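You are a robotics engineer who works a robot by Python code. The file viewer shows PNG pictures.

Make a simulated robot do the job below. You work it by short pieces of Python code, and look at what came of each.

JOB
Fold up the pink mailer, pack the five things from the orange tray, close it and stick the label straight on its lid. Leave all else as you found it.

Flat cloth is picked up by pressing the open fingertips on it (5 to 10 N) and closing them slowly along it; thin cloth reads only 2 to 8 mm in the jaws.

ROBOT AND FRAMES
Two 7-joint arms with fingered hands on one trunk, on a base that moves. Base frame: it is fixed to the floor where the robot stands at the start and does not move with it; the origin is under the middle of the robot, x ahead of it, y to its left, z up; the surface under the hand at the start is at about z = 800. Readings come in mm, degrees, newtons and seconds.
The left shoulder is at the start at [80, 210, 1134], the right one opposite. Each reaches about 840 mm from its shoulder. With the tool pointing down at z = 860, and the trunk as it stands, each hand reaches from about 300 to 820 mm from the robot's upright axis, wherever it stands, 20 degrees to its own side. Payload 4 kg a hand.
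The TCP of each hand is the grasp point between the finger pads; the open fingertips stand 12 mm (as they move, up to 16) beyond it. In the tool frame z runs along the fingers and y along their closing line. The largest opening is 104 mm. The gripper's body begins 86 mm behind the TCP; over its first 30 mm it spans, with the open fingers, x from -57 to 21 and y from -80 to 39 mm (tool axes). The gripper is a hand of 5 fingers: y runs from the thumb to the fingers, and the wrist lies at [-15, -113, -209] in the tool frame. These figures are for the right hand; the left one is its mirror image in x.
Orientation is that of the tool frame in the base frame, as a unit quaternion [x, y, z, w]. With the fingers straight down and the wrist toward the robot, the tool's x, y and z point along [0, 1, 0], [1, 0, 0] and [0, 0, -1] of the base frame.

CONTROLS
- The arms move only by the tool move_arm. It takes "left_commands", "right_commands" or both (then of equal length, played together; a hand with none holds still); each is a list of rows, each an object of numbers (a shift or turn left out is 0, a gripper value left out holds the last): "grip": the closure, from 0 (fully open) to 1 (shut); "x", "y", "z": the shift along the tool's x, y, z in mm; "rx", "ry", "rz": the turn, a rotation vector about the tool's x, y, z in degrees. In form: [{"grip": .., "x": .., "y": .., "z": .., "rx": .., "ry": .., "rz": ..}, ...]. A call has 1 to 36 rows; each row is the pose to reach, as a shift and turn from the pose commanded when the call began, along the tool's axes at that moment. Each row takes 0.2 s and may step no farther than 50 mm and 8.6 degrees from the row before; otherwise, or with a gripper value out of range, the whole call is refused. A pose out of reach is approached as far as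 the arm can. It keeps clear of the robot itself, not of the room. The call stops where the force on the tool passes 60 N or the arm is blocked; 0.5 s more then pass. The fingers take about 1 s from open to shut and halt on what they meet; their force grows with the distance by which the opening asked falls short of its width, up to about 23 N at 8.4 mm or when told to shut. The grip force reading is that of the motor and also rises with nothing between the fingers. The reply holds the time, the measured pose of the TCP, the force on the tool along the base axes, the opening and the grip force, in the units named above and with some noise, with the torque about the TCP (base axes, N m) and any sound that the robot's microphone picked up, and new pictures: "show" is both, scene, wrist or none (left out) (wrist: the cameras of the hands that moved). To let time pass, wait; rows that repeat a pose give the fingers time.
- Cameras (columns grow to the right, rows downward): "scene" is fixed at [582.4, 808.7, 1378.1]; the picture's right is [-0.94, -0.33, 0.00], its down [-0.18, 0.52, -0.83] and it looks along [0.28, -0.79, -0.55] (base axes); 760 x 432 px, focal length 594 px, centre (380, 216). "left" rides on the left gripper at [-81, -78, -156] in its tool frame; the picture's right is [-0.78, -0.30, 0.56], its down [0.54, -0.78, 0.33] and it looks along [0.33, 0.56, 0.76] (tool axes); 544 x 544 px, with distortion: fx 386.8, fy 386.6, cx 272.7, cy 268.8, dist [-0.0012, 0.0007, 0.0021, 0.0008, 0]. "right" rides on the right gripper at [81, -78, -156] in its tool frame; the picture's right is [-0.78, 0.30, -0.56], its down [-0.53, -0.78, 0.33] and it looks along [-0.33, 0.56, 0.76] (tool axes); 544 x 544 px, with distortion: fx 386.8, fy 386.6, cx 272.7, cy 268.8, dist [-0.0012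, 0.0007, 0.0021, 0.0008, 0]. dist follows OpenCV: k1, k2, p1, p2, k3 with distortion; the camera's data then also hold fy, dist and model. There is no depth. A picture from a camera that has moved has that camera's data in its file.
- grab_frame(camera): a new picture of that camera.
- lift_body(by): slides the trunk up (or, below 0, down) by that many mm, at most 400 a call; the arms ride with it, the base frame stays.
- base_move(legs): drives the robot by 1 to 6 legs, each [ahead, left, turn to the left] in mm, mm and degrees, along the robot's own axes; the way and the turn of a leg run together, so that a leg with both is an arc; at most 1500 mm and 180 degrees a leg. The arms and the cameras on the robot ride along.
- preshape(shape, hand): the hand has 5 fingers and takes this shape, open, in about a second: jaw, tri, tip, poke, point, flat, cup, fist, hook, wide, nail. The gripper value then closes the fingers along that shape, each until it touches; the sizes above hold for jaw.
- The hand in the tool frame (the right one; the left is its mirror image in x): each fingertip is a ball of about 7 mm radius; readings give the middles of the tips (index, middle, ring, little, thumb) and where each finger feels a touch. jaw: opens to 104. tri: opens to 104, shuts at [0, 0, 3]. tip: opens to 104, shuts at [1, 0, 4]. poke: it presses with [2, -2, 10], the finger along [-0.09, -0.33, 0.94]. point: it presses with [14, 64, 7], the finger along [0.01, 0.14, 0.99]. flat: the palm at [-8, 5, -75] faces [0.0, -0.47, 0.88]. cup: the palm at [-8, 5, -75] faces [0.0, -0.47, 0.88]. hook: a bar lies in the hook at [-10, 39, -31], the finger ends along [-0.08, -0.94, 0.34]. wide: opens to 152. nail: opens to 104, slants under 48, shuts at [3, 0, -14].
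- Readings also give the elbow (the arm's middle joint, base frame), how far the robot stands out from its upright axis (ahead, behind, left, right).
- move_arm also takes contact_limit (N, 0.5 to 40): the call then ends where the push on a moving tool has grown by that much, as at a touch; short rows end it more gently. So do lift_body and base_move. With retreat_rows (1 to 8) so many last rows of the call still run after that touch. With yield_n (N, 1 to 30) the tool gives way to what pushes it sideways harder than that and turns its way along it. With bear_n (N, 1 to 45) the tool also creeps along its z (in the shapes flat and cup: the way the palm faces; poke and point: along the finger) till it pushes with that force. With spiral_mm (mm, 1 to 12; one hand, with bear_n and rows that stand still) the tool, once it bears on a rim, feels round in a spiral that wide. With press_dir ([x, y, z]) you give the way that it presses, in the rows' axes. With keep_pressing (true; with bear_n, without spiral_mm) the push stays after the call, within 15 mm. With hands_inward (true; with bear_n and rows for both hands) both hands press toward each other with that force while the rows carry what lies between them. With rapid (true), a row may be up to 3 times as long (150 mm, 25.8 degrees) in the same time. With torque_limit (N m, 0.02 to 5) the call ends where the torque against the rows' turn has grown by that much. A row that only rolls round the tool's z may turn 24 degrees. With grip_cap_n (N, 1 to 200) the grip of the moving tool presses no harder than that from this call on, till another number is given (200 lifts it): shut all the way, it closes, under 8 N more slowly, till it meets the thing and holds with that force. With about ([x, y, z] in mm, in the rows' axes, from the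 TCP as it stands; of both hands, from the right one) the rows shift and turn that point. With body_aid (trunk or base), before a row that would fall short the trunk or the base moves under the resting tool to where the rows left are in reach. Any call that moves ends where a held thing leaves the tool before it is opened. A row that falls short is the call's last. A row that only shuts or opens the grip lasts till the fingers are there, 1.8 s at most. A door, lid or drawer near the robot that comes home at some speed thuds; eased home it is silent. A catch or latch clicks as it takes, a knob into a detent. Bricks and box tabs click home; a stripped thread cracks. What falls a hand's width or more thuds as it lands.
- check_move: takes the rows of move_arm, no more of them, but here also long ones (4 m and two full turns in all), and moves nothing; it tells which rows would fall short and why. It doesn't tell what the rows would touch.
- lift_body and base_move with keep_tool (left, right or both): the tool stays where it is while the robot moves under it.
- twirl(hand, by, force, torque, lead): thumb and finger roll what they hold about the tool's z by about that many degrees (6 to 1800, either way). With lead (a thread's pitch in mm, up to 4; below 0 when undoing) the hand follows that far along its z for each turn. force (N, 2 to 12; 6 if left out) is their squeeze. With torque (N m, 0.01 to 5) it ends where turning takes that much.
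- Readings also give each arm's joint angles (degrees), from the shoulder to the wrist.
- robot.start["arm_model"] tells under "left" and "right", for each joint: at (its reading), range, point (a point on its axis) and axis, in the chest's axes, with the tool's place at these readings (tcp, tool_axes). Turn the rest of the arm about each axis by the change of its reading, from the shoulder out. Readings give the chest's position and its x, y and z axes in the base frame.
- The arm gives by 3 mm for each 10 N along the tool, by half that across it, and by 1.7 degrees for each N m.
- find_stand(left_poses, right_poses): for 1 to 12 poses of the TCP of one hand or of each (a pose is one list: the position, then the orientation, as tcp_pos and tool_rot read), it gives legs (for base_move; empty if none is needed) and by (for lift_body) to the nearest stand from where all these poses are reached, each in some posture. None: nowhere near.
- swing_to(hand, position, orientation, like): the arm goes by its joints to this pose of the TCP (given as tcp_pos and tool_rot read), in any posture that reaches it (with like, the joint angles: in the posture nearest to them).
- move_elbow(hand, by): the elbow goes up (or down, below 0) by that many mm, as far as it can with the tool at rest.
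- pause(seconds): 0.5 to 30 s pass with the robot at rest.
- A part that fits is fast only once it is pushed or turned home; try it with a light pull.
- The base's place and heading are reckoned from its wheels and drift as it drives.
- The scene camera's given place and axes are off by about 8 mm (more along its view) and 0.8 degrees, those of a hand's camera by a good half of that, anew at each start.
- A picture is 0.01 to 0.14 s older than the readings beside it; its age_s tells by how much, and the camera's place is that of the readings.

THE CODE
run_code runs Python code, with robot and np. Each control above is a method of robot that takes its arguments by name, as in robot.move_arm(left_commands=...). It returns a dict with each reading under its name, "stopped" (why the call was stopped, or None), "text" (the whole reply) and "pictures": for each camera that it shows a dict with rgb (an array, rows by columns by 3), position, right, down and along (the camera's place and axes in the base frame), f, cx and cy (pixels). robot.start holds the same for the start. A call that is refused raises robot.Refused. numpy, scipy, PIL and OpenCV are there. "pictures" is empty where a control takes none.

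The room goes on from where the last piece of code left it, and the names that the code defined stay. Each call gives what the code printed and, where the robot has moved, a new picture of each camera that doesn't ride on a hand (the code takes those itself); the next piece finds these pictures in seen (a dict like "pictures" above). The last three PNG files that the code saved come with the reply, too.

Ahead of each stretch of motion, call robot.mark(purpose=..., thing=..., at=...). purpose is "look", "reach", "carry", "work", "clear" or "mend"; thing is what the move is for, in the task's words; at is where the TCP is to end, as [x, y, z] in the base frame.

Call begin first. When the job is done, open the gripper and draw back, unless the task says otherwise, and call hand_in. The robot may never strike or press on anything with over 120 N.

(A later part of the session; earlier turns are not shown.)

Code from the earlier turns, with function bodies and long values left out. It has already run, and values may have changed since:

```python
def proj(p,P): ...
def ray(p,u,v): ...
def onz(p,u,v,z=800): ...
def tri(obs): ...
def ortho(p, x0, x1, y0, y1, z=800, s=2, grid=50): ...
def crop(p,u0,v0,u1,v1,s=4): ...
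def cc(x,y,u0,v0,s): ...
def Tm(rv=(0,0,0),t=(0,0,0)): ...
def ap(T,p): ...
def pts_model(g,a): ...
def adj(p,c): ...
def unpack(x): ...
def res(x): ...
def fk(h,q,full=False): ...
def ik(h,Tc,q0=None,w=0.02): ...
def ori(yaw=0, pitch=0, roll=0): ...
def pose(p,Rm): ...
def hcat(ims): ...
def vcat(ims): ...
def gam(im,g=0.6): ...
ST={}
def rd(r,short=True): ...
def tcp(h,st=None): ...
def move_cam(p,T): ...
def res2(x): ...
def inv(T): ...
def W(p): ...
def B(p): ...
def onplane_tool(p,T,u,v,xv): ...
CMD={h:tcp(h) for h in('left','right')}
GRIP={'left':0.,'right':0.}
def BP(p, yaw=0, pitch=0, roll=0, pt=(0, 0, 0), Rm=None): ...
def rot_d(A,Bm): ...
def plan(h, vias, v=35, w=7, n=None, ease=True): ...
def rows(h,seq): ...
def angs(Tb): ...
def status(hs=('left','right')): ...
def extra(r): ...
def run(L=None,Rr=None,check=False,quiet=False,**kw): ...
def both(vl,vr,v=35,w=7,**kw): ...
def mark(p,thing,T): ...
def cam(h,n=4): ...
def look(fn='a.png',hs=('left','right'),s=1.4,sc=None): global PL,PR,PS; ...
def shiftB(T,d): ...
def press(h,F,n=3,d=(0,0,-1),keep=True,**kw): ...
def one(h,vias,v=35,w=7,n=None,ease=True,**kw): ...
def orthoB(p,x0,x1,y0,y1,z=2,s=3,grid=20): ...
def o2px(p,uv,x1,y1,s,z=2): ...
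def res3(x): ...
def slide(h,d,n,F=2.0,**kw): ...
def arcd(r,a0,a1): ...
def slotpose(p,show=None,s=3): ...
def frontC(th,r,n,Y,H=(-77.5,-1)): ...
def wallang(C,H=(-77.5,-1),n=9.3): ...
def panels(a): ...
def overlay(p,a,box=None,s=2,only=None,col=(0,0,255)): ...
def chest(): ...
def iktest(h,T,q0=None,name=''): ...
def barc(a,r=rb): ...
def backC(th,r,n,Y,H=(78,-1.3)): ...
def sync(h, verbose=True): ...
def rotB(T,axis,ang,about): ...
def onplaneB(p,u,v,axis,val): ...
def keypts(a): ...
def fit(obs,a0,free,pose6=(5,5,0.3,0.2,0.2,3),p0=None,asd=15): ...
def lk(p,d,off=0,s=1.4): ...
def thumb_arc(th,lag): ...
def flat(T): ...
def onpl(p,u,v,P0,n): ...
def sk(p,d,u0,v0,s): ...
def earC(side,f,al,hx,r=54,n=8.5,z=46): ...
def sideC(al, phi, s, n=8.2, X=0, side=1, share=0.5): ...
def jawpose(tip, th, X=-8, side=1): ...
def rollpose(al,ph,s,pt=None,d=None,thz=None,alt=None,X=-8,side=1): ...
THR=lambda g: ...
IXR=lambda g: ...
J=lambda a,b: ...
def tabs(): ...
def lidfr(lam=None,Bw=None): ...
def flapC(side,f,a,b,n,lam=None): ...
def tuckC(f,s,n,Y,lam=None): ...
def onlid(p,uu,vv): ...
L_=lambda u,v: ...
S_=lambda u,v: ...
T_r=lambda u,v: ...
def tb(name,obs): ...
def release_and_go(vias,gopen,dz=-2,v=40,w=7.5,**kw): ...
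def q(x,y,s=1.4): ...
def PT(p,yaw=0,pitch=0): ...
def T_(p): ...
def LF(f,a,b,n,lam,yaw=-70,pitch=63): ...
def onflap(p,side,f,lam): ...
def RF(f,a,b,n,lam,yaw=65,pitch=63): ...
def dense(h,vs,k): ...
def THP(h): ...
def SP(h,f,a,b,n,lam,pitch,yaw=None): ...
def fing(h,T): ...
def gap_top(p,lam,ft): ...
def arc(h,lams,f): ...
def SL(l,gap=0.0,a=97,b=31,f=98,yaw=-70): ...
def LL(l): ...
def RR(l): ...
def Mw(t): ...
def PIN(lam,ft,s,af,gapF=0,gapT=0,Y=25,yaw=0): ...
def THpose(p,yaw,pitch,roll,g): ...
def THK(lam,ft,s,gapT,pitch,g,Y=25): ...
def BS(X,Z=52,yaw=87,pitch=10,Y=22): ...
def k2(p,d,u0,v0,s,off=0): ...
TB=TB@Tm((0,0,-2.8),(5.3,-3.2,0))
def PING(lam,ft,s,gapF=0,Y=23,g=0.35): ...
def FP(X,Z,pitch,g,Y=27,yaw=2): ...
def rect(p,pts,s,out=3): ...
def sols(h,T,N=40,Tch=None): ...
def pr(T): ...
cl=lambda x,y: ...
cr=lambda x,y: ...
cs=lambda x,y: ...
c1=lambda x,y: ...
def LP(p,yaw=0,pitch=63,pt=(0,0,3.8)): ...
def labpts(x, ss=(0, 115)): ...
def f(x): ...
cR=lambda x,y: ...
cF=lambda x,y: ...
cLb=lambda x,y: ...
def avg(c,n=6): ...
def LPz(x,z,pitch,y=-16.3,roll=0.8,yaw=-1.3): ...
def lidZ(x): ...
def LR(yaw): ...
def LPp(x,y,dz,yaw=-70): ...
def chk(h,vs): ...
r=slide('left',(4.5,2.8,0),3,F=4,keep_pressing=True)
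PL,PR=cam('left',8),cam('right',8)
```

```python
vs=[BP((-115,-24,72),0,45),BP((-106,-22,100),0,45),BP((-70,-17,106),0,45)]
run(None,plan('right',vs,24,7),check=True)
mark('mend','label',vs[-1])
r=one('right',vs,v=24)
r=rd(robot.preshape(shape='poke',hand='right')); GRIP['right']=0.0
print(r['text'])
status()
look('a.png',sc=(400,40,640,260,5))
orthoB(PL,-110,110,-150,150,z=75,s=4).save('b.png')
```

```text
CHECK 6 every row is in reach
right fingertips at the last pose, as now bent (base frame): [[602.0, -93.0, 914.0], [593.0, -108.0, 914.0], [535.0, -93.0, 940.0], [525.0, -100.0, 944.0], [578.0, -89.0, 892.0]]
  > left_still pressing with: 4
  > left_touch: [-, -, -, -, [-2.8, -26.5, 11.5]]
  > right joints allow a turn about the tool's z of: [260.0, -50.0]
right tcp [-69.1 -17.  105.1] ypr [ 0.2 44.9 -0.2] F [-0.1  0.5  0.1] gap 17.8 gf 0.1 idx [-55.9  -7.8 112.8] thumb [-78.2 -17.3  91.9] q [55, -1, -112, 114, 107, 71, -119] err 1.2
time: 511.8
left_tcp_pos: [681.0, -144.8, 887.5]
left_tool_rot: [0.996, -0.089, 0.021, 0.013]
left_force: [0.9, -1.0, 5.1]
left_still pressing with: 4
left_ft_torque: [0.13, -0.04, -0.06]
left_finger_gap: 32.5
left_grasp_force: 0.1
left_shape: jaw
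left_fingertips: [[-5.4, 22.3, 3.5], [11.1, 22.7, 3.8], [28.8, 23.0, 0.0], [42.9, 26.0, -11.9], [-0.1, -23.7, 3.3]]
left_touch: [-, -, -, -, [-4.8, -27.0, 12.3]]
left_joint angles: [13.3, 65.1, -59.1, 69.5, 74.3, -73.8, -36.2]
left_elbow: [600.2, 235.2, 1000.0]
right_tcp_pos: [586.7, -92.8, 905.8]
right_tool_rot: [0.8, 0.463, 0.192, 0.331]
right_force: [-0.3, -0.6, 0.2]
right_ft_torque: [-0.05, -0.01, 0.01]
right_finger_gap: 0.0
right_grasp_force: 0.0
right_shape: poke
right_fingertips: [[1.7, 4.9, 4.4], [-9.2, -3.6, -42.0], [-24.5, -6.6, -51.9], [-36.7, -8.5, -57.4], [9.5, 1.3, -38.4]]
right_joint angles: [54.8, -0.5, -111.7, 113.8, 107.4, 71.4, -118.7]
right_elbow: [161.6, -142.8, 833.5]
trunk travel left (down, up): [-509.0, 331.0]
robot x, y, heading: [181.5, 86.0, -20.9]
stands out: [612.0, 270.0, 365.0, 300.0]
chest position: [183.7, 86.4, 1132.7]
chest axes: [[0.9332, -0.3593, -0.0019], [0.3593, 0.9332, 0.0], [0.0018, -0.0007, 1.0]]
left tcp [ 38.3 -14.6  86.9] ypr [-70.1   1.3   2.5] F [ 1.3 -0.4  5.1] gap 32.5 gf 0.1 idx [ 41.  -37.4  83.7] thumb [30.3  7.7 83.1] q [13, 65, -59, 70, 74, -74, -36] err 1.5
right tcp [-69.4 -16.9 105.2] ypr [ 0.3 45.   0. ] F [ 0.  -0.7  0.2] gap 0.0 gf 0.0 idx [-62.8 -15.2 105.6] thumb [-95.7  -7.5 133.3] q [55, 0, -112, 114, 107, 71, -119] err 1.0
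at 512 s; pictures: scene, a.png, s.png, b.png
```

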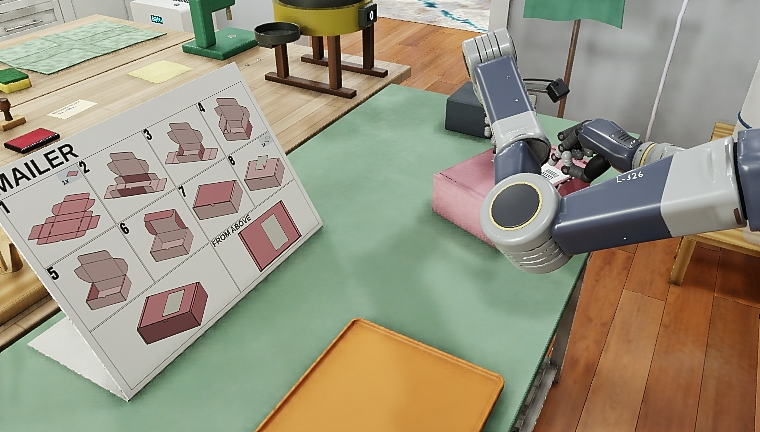

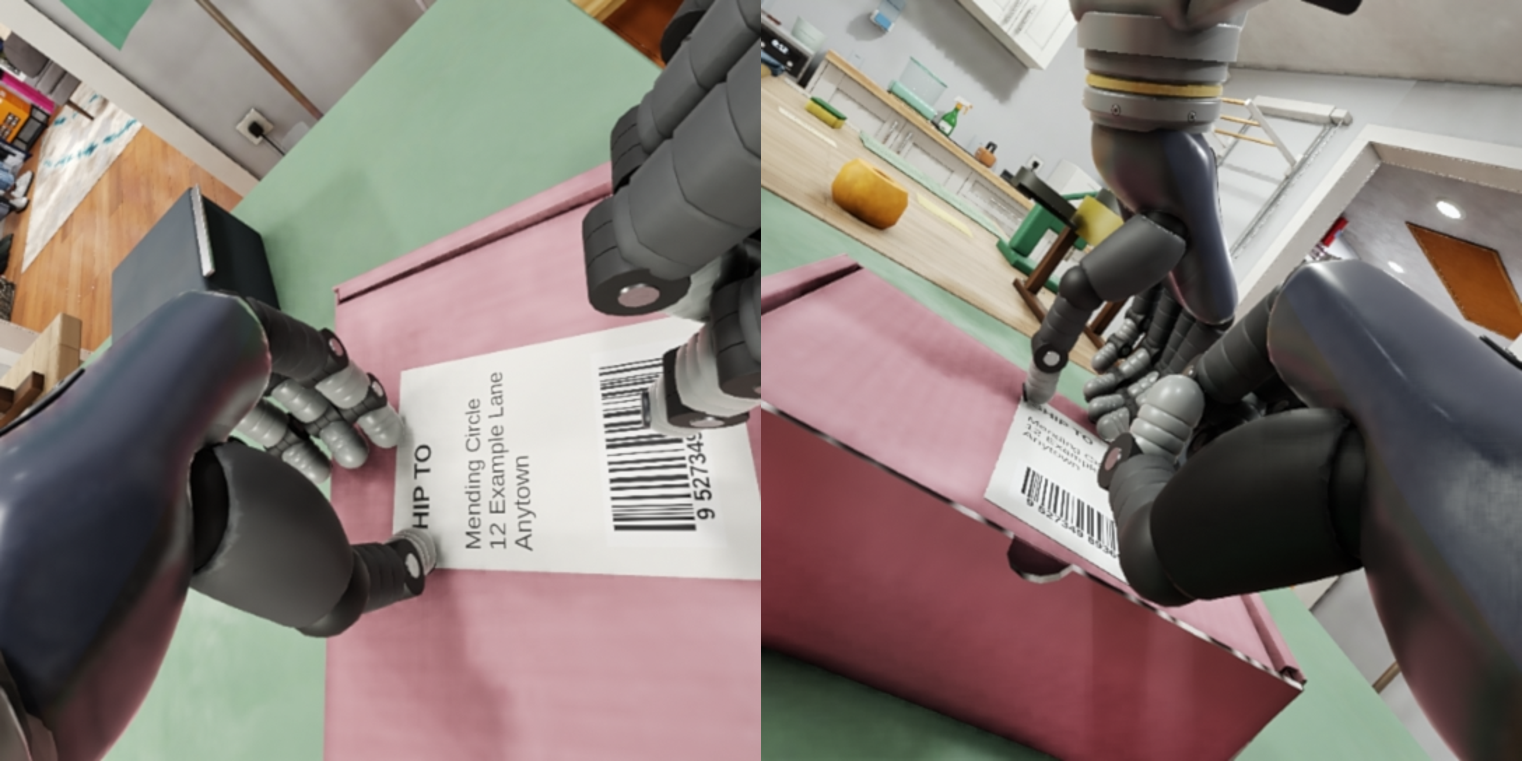

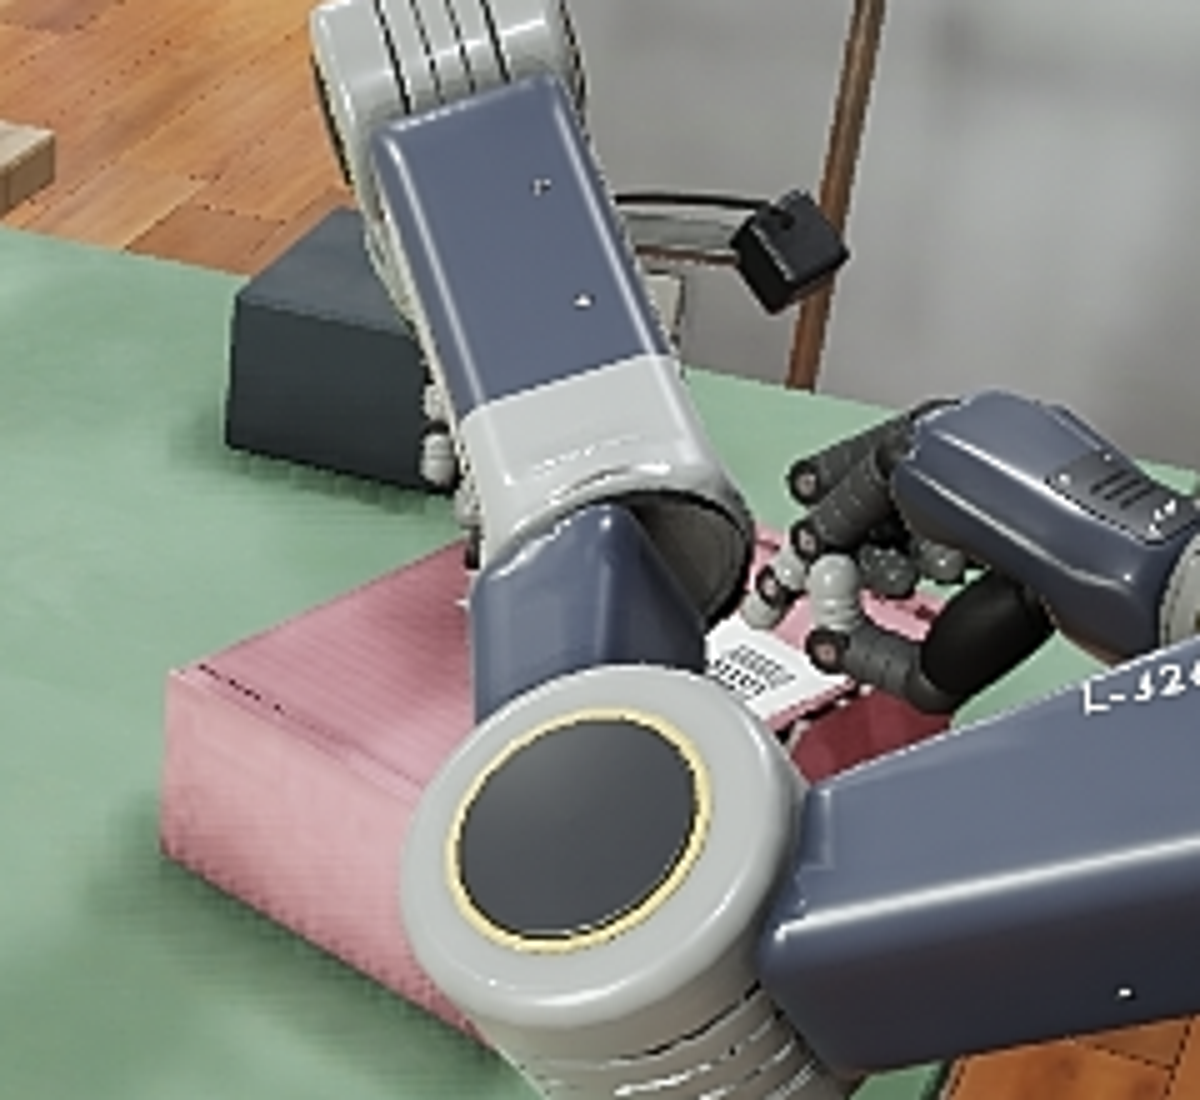

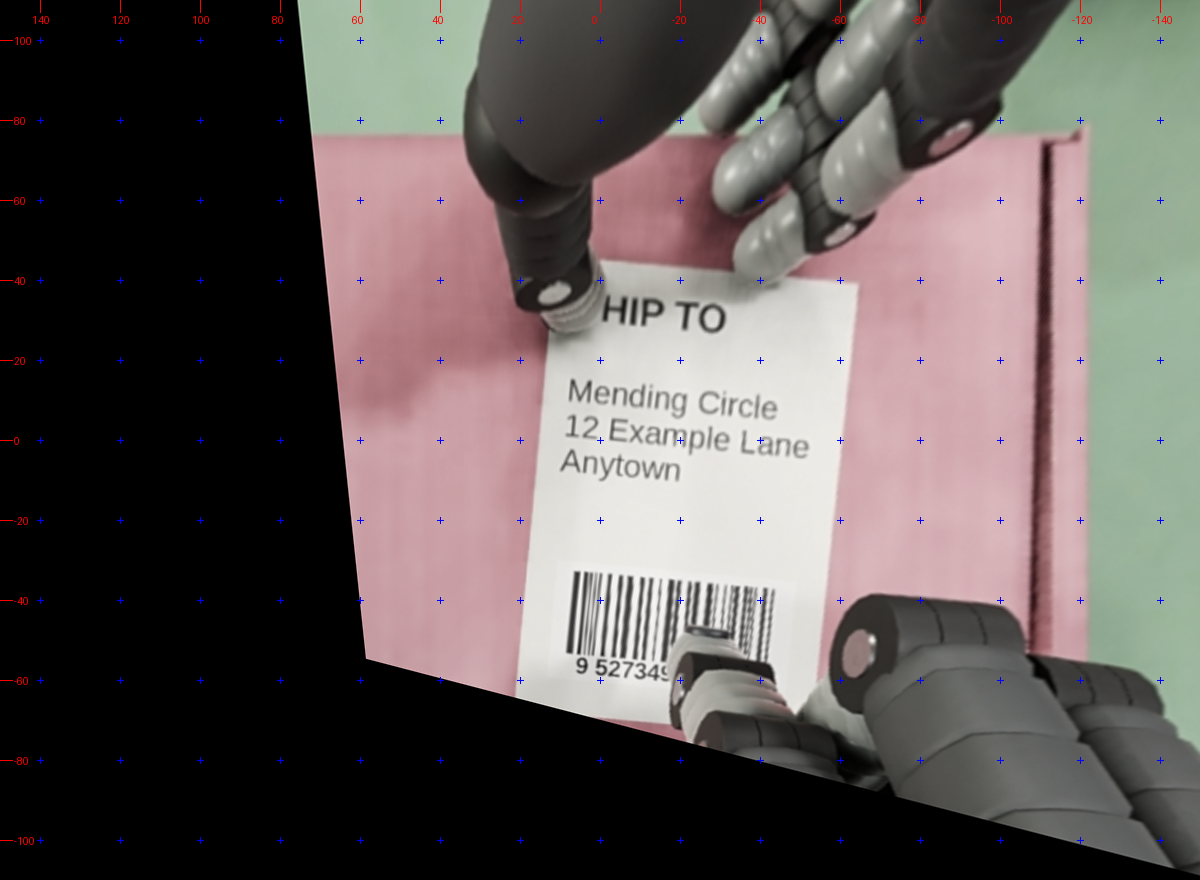

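```python
PI=np.array([1.7,4.9,4.4])
def RP(x,y,z,pitch=40,yaw=0): return BP((x,y,z),yaw,pitch,pt=PI)
mark('mend','label',RP(-57,-21,79))
r=one('right',[RP(-60,-13,90,41),RP(-59,-12,76)],n=7,ease=False,contact_limit=1.5)
sync('right')
r=press('right',3,n=2)
look('a.png')
```

```text
> left_still pressing with: 4
  > left_touch: [-, -, -, -, [-4.0, -27.1, 11.7]]
  > right_touch: [[2.1, -2.5, 7.6], -, -, -, -]
  > right joints allow a turn about the tool's z of: [260.0, -50.0]
  > stopped in row 7 (right hand): the force on the tool changed by as much as was asked; the commanded pose now lies on the row's line, as far along as the tool got
STOPPED stopped in row 7 (right hand): the force on the tool changed by as much as was asked; the commanded pose now lies on the row's line, as far along as the tool got
right tcp [-65.1 -15.6  78.3] ypr [ 0.1 40.1 -0.2] F [0.1 0.8 1.4] gap 0.0 gf 0.0 idx [-61.7 -13.5  76.2] thumb [-94.2  -9.8 107.5] q [55, -2, -109, 112, 112, 71, -120] err 0.0
sync right cmd-measured [-0.3  0.7  0.8] 0.16 cmd-tracked [-0.3  0.7  0.8] 0.16
  > left_mean force: [0.47, -0.3, 4.44]
  > left_still pressing with: 4
  > left_touch: [-, -, -, -, [-4.0, -27.7, 12.7]]
  > right_mean force: [0.48, -0.47, 1.99]
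  > right_still pressing with: 3
  > right_touch: [[1.8, -2.6, 7.3], -, -, -, -]
  > right joints allow a turn about the tool's z of: [260.0, -50.0]
right tcp [-64.7 -15.4  78.3] ypr [ 0.1 40.2 -0.1] F [ 0.1 -0.5  4.1] gap 0.0 gf 0.1 idx [-62.9 -12.9  75.4] thumb [-93.9  -9.7 107.5] q [55, -2, -109, 112, 112, 70, -120] err 0.0
at 515 s; pictures: scene, a.png
```

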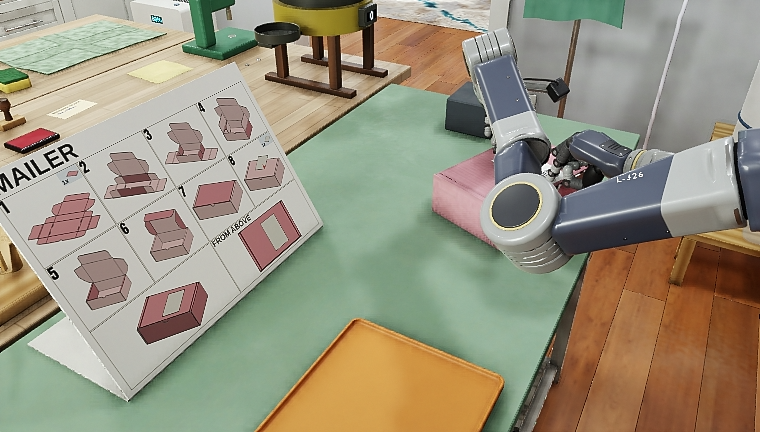

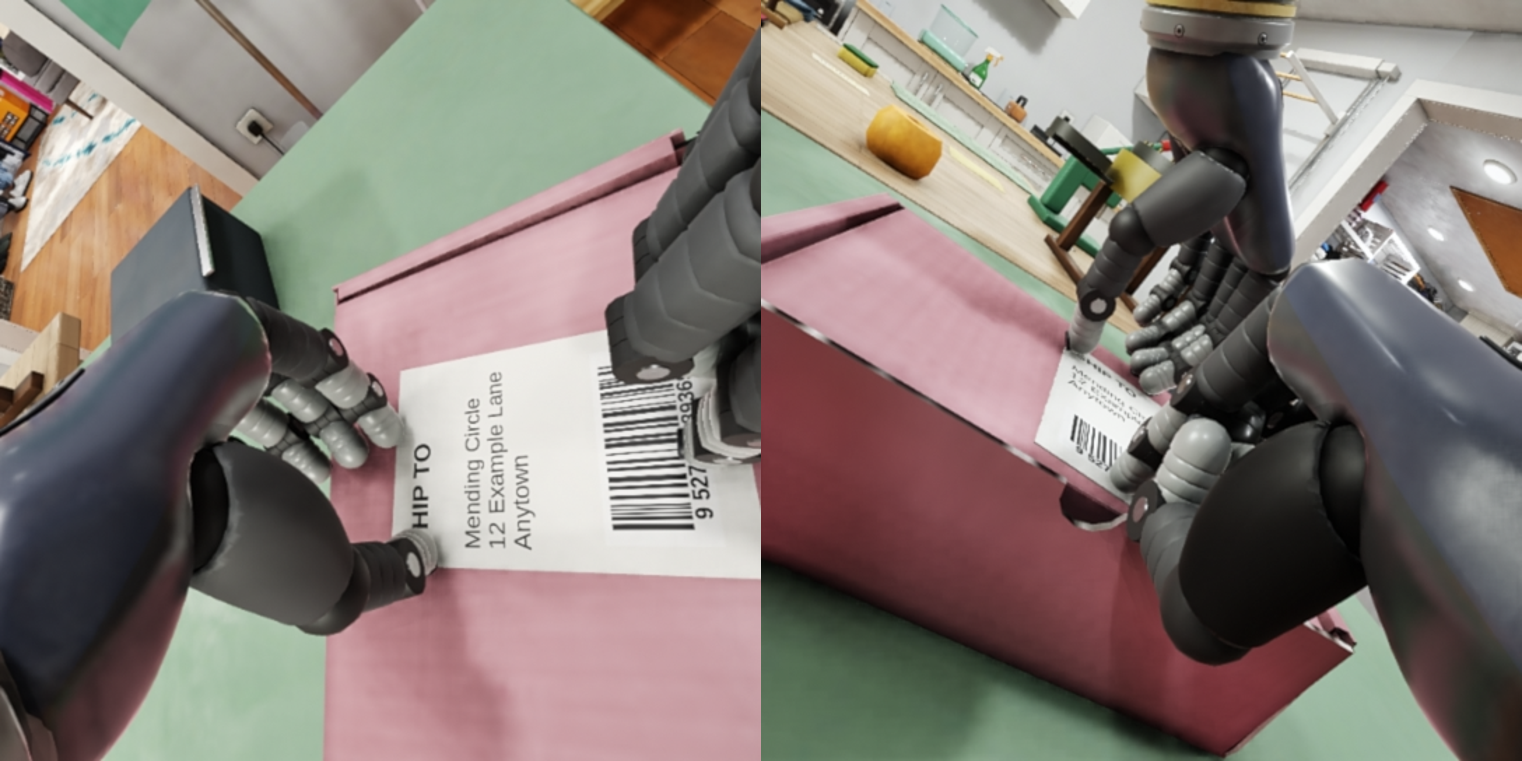

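```python
sync('right')
r=slide('right',(2.4,-9.5,0),5,F=3,keep_pressing=True)
status(['left'])
look('a.png')
orthoB(PL,-110,110,-150,150,z=75,s=4).save('b.png')
```

```text
sync right cmd-measured [-0.1  0.1 -0.2] 0.16 cmd-tracked [-0.1  0.1 -0.2] 0.16
  > left_still pressing with: 4
  > left_touch: [[-9.6, 23.8, 11.5], -, -, -, [-3.0, -27.1, 11.6]]
  > right_still pressing with: 3
  > right_touch: [[2.1, -4.2, 7.0], -, -, -, -]
  > right joints allow a turn about the tool's z of: [260.0, -50.0]
right tcp [-63.5 -24.3  78.5] ypr [ 0.  40.2 -0.1] F [0.4 1.7 4.1] gap 0.0 gf 0.0 idx [-62.3 -22.2  76. ] thumb [-92.6 -18.6 107.7] q [54, 3, -110, 113, 115, 73, -118] err 0.0
left tcp [ 37.9 -12.9  86.3] ypr [-70.1   1.4   2.8] F [-0.1  0.5  4.1] gap 34.5 gf 5.7 idx [ 40.6 -35.7  83.1] thumb [28.7  9.7 83. ] q [13, 65, -59, 70, 74, -74, -36] err 1.9
at 516 s; pictures: scene, a.png, b.png
```

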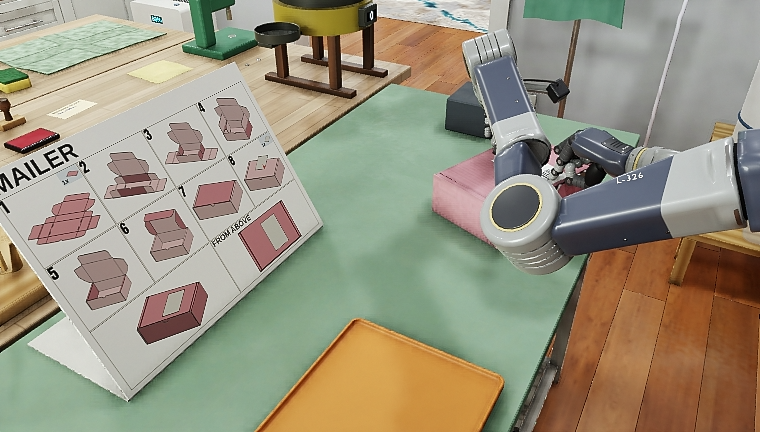

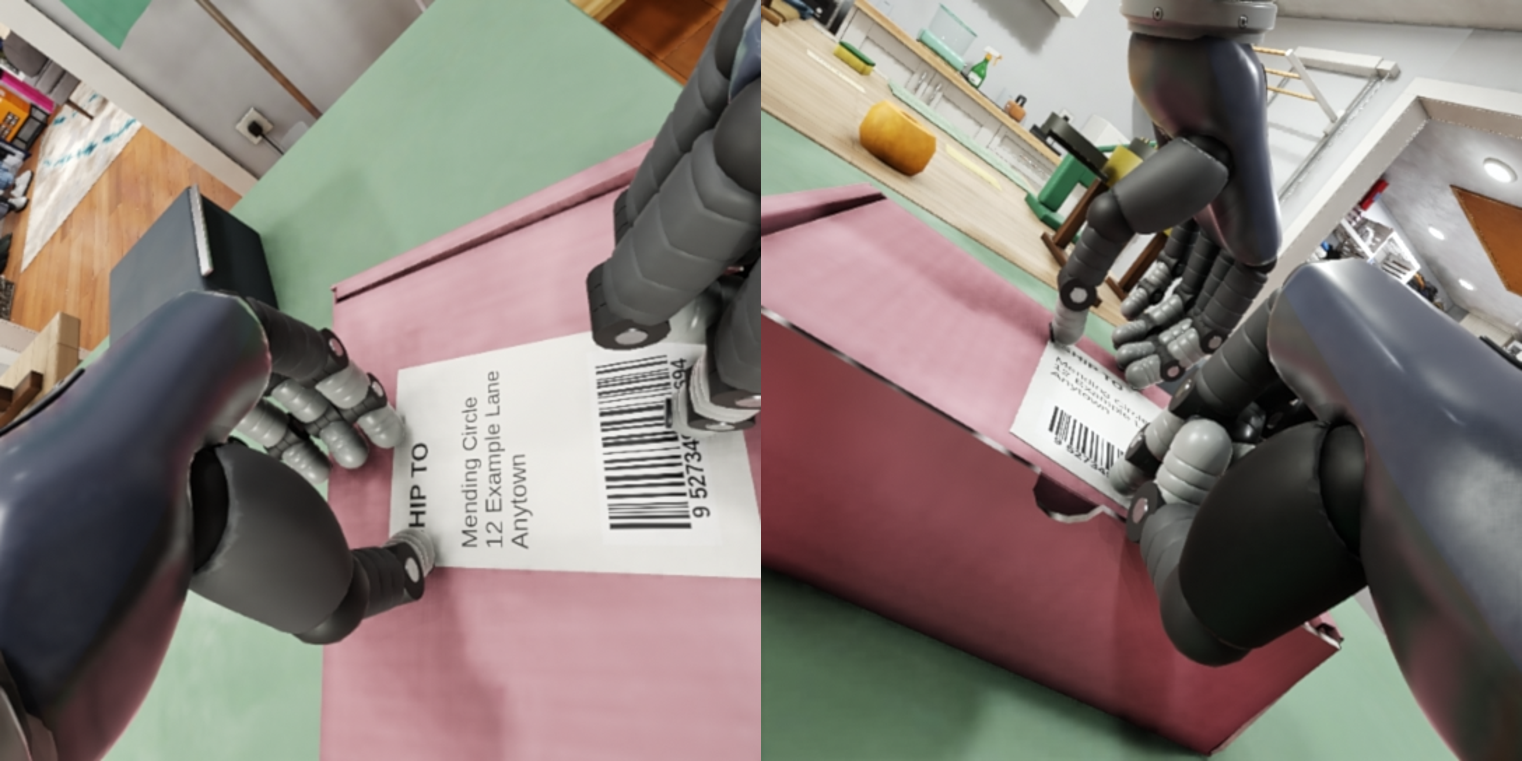

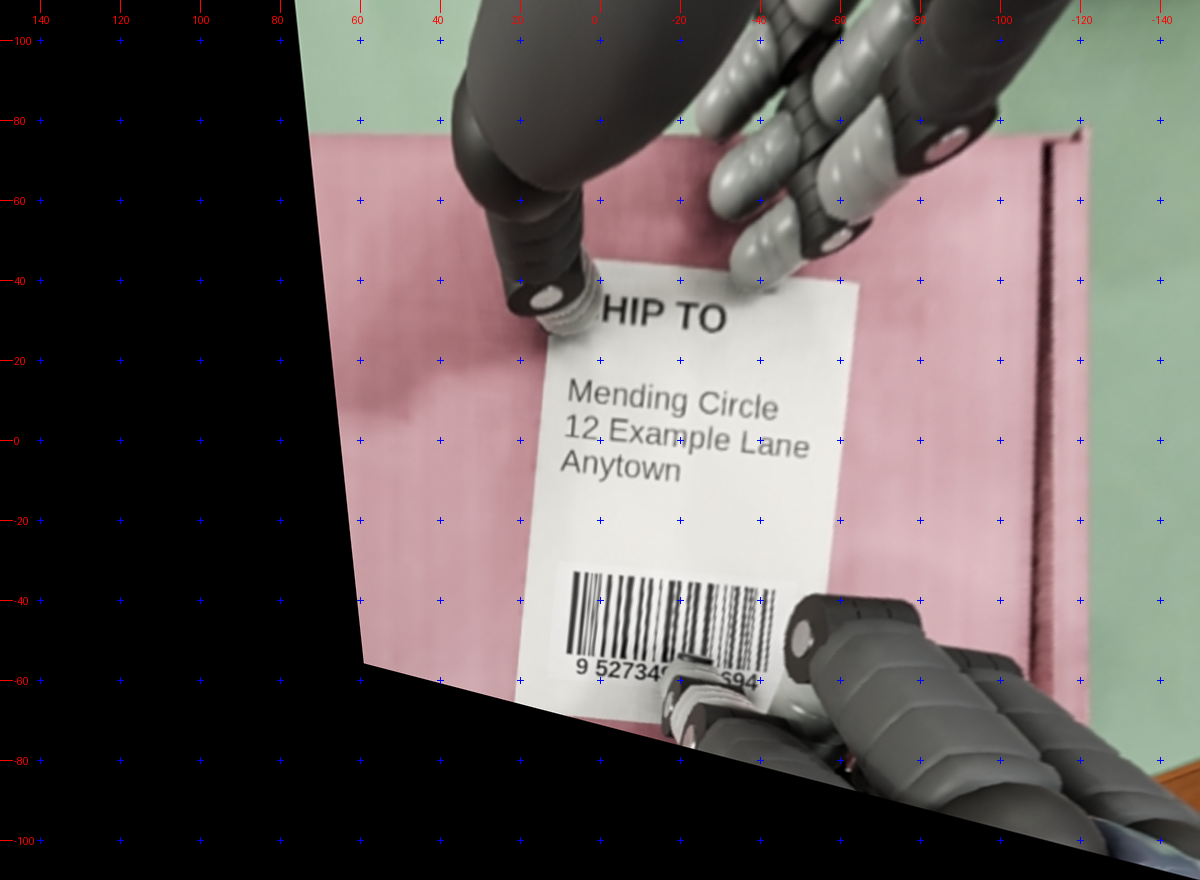

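```python
sync('left',False)
r=press('left',2,n=2,quiet=True)
sync('right')
mark('mend','label',RP(-58,15,76))
r=one('right',[RP(-60,-21,83),RP(-59,0,86),RP(-58,26,84),RP(-58,29,80.5)],v=14,quiet=True)
r=one('right',[RP(-58,29,73)],n=3,ease=False,contact_limit=1.2)
sync('right')
look('a.png')
```

```text
STOPPED stopped in row 2 (left hand): the held thing left the tool; the commanded pose is now the measured one
sync right cmd-measured [ 0.4  0.5 -0.8] 0.28 cmd-tracked [ 0.7 -0.4 -0.5] 0.11
  > left_touch: [-, -, -, -, [-3.7, -27.5, 12.2]]
  > right_touch: [[2.1, -2.8, 7.2], -, -, -, -]
  > right joints allow a turn about the tool's z of: [100.0, -30.0]
  > stopped in row 3 (right hand): the force on the tool changed by as much as was asked; the commanded pose now lies on the row's line, as far along as the tool got
STOPPED stopped in row 3 (right hand): the force on the tool changed by as much as was asked; the commanded pose now lies on the row's line, as far along as the tool got
right tcp [-64.8  28.4  79. ] ypr [ 0.2 40.1 -0.3] F [-0.6  0.2  1.7] gap 0.0 gf 0.0 idx [-62.8  30.6  76.9] thumb [-93.9  34.1 108.2] q [63, -18, -110, 104, 101, 60, -122] err 0.0
sync right cmd-measured [ 0.3 -1.  -0.2] 0.32 cmd-tracked [ 0.3 -1.  -0.2] 0.32
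at 520 s; pictures: scene, a.png
```

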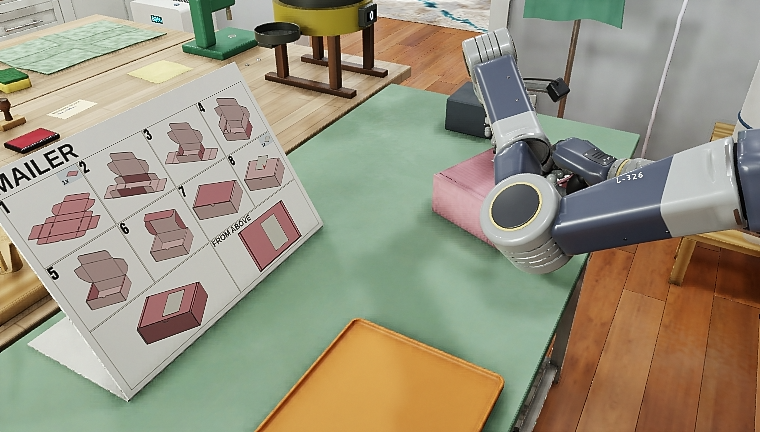

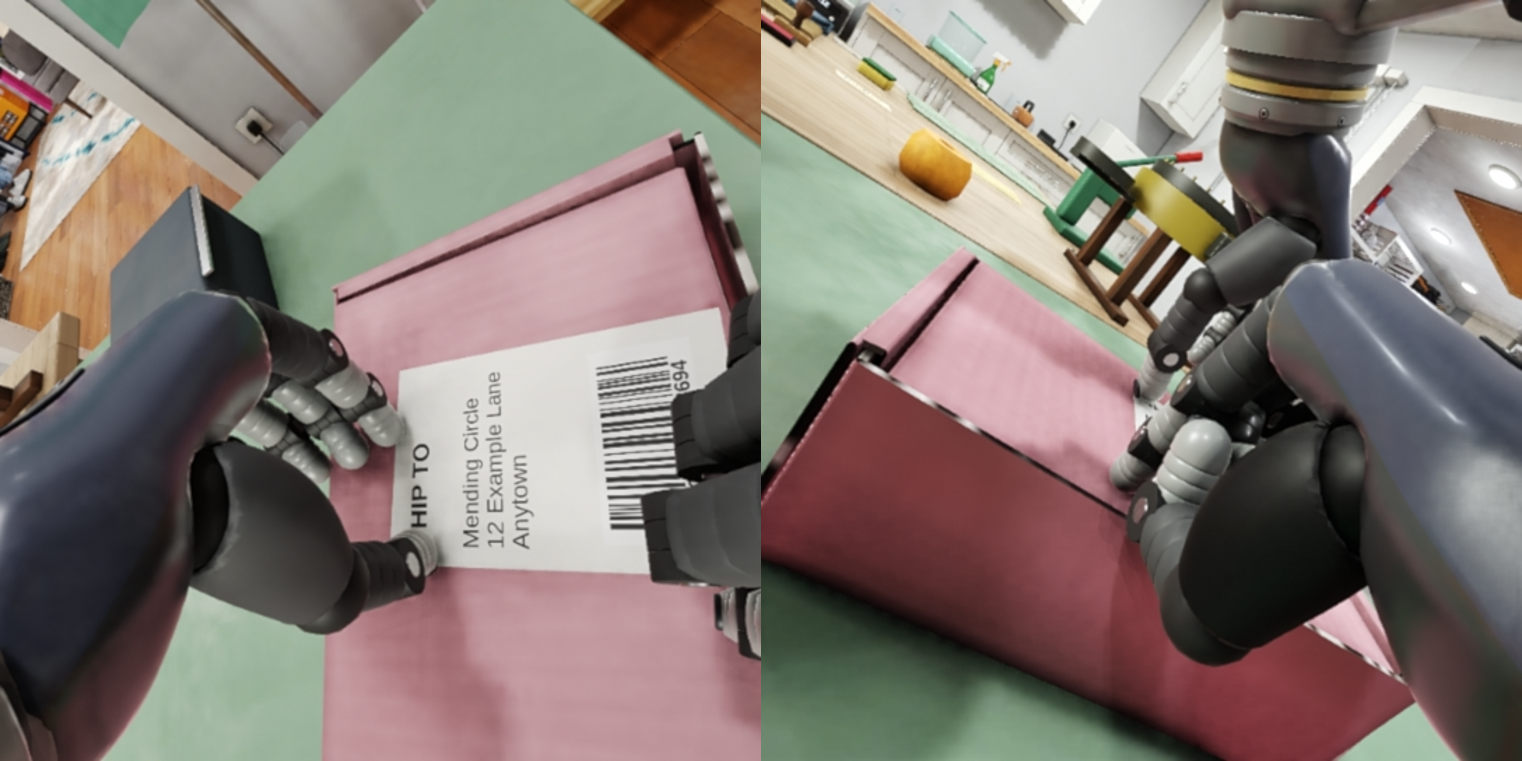

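```python
status(['left'])
if (TB[:3,:3].T@np.array(ST['left_force']))[2]<1.5:
    sync('left'); r=press('left',2.5,n=2)
r=slide('right',(1.5,-15,0),7,F=2,keep_pressing=True)
status(['left'])
look('a.png')
orthoB(PL,-110,110,-150,150,z=75,s=4).save('b.png')
```

```text
left tcp [ 37.1 -14.3  87.6] ypr [-70.1   1.2   2.6] F [-1.4  0.   0.9] gap 31.1 gf 0.2 idx [ 39.4 -37.9  83.6] thumb [28.8  8.9 83.8] q [13, 65, -59, 70, 74, -74, -36] err 1.1
sync left cmd-measured [-0.4  0.1 -0.3] 0.05 cmd-tracked [-0.9  1.  -0.6] 0.14
  > left_mean force: [-0.28, 0.39, 0.59]
  > left_still pressing with: 2.5
  > left_touch: [-, -, -, -, [-2.8, -26.1, 11.2]]
  > right_mean force: [0.01, -0.15, 1.92]
  > right_touch: [[1.3, -3.1, 7.5], -, -, -, -]
  > left joints allow a turn about the tool's z of: [70.0, -180.0]
left tcp [ 37.4 -14.6  87.4] ypr [-70.1   1.2   2.9] F [-0.4 -0.1  1.3] gap 31.5 gf 0.2 idx [ 39.7 -38.2  83.4] thumb [30.   6.8 83. ] q [13, 65, -59, 70, 74, -74, -36] err 0.0
  > left_still pressing with: 2.5
  > left_touch: [-, -, -, -, [-3.9, -26.9, 12.3]]
  > right_still pressing with: 2
  > right_touch: [[1.9, -1.0, 7.7], -, -, -, -]
  > right joints allow a turn about the tool's z of: [270.0, -50.0]
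right tcp [-63.   12.5  77.9] ypr [ 0.2 40.1 -0.3] F [1.1 1.  1.6] gap 0.0 gf 0.0 idx [-58.9  15.3  76.4] thumb [-92.1  18.2 107.1] q [60, -14, -108, 107, 104, 62, -123] err 0.0
left tcp [ 37.7 -14.5  87.7] ypr [-70.1   1.2   2.9] F [-0.4  0.8  2.9] gap 30.4 gf 0.0 idx [ 40.  -38.2  83.7] thumb [29.9  6.7 84.3] q [13, 65, -59, 70, 74, -74, -36] err 0.4
at 522 s; pictures: scene, a.png, b.png
```

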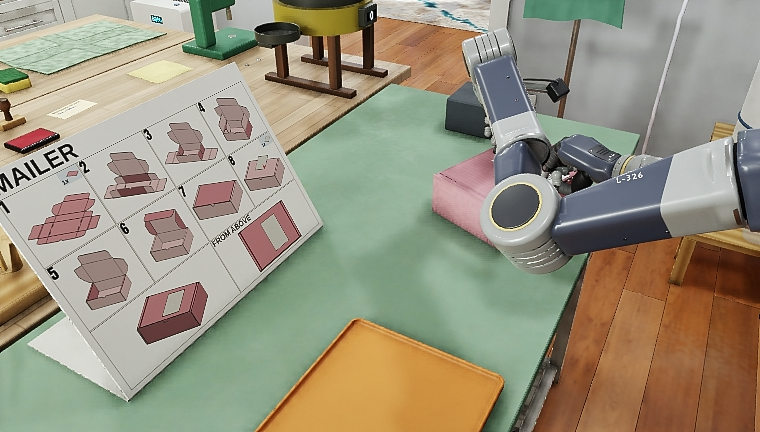

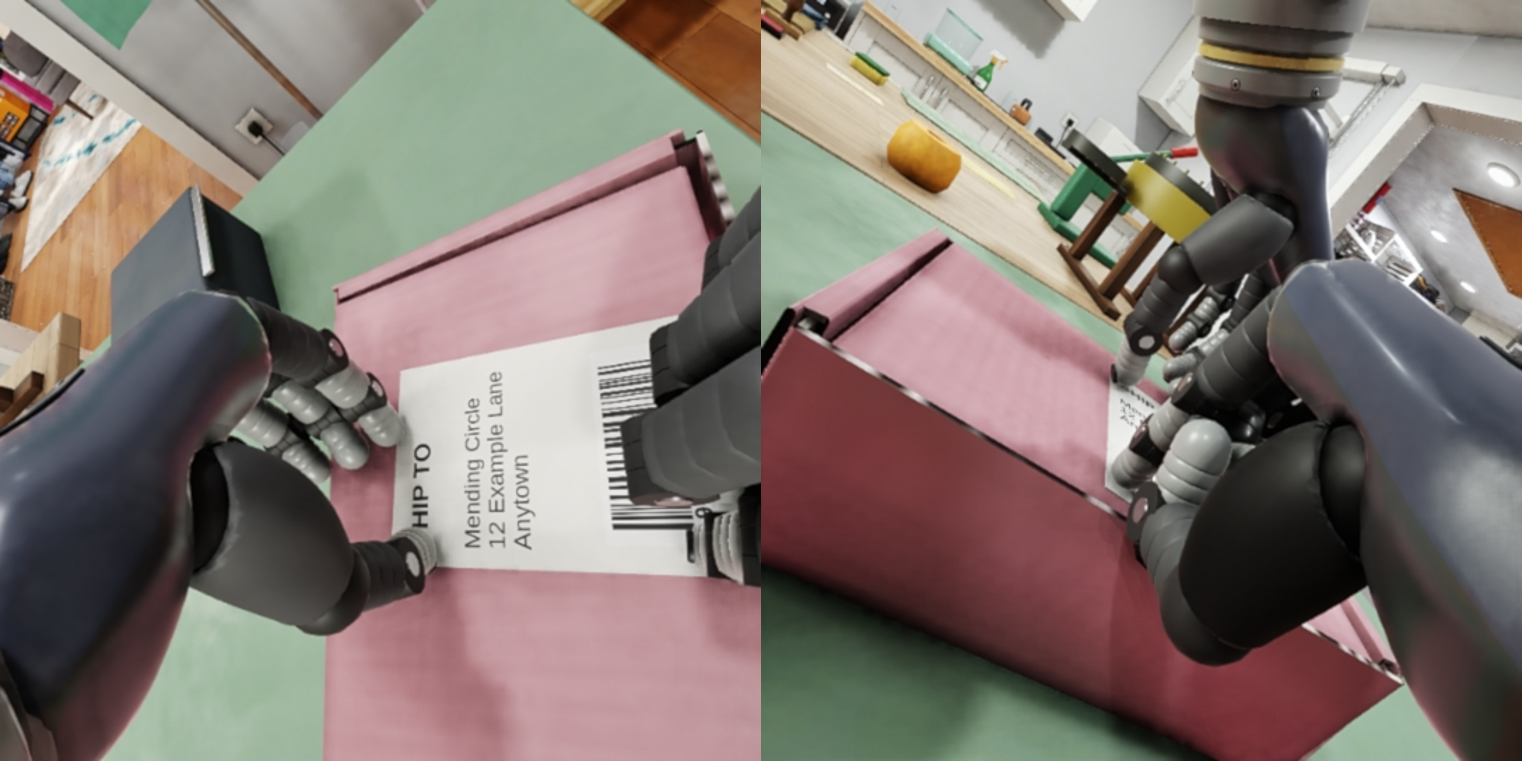

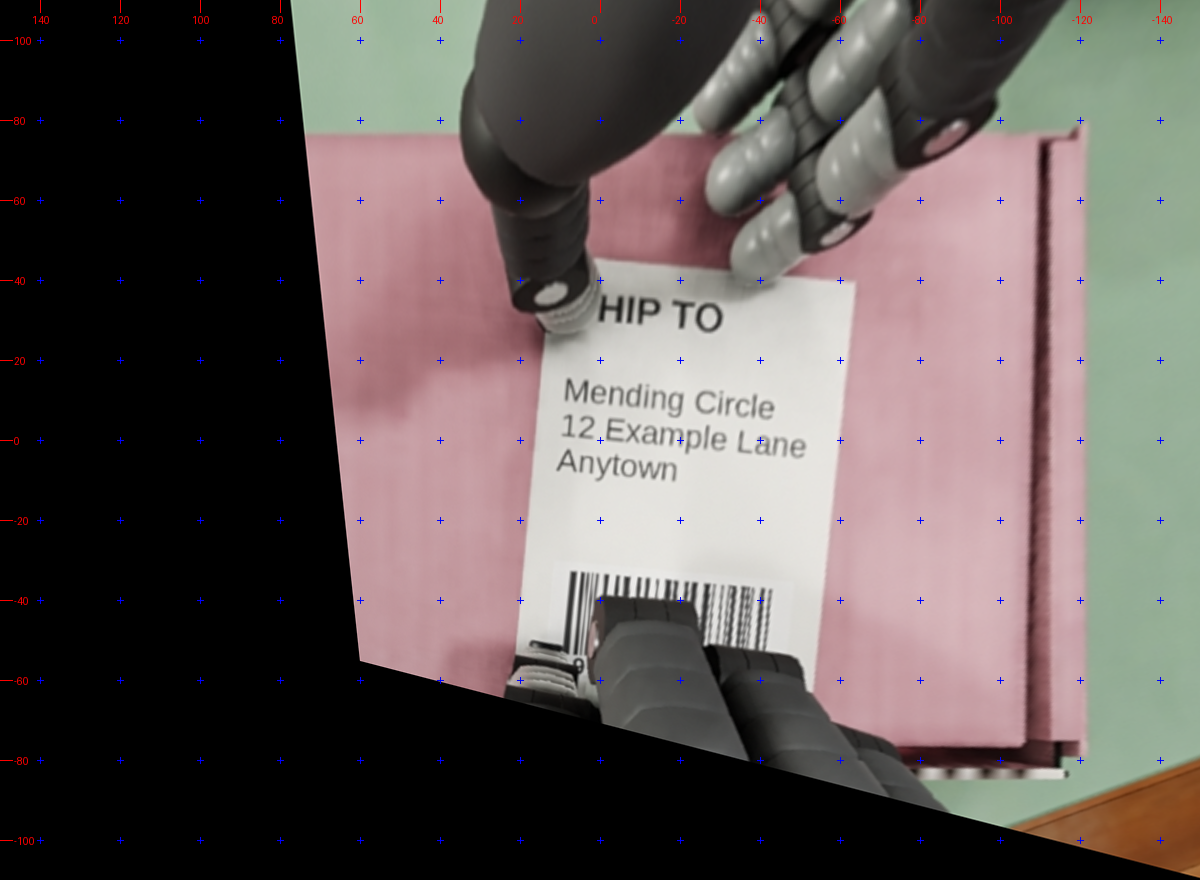

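```python
sync('left',False); sync('right',False)
LA=np.array([-0.5,2.8])
Lh=BP((35,80,90),-70,*LA)
vl=[BP((37,-10,97),-70,1,2.8),BP((36,35,101),-70,0,2.8),BP((35,76,97),-70,*LA),Lh]
vr=[RP(-57,15,81.5),RP(-57.5,22,83),RP(-58,27,80.5)]
mark('mend','label',vr[-1])
r=both(vl,vr,v=22,quiet=True)
r=one('left',[BP((35,80,82),-70,*LA)],n=3,ease=False,contact_limit=2,quiet=True); sync('left',False)
r=press('left',6,n=2)
r=one('right',[RP(-58,27,73)],n=3,ease=False,contact_limit=1.5,quiet=True); sync('right',False)
status(['right'])
look('a.png')
orthoB(PL,-110,110,-150,150,z=75,s=4).save('b.png')
```

```text
STOPPED stopped in row 3 (left hand): the force on the tool changed by as much as was asked; the commanded pose now lies on the row's line, as far along as the tool got
  > left_mean force: [0.12, -0.39, 4.3]
  > left_still pressing with: 6
  > left_touch: [[-9.9, 22.3, 12.8], -, -, -, [-3.3, -26.2, 12.3]]
  > right_mean force: [-0.31, -0.05, 0.05]
  > left joints allow a turn about the tool's z of: [80.0, -200.0]
left tcp [35.  77.9 86.6] ypr [-70.1   0.1   2.8] F [-0.8 -0.5  6.7] gap 30.4 gf 0.0 idx [37.3 54.5 82.5] thumb [ 27.4 100.6  84. ] q [24, 64, -57, 71, 77, -80, -46] err 0.0
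STOPPED stopped in row 3 (right hand): the force on the tool changed by as much as was asked; the commanded pose now lies on the row's line, as far along as the tool got
right tcp [-64.6  25.2  79.3] ypr [ 0.2 40.1 -0.3] F [ 0.3 -0.4  1.4] gap 0.0 gf 0.0 idx [-62.8  28.   76.2] thumb [-93.7  30.9 108.5] q [62, -18, -109, 105, 101, 60, -123] err 0.3
at 528 s; pictures: scene, a.png, b.png
```

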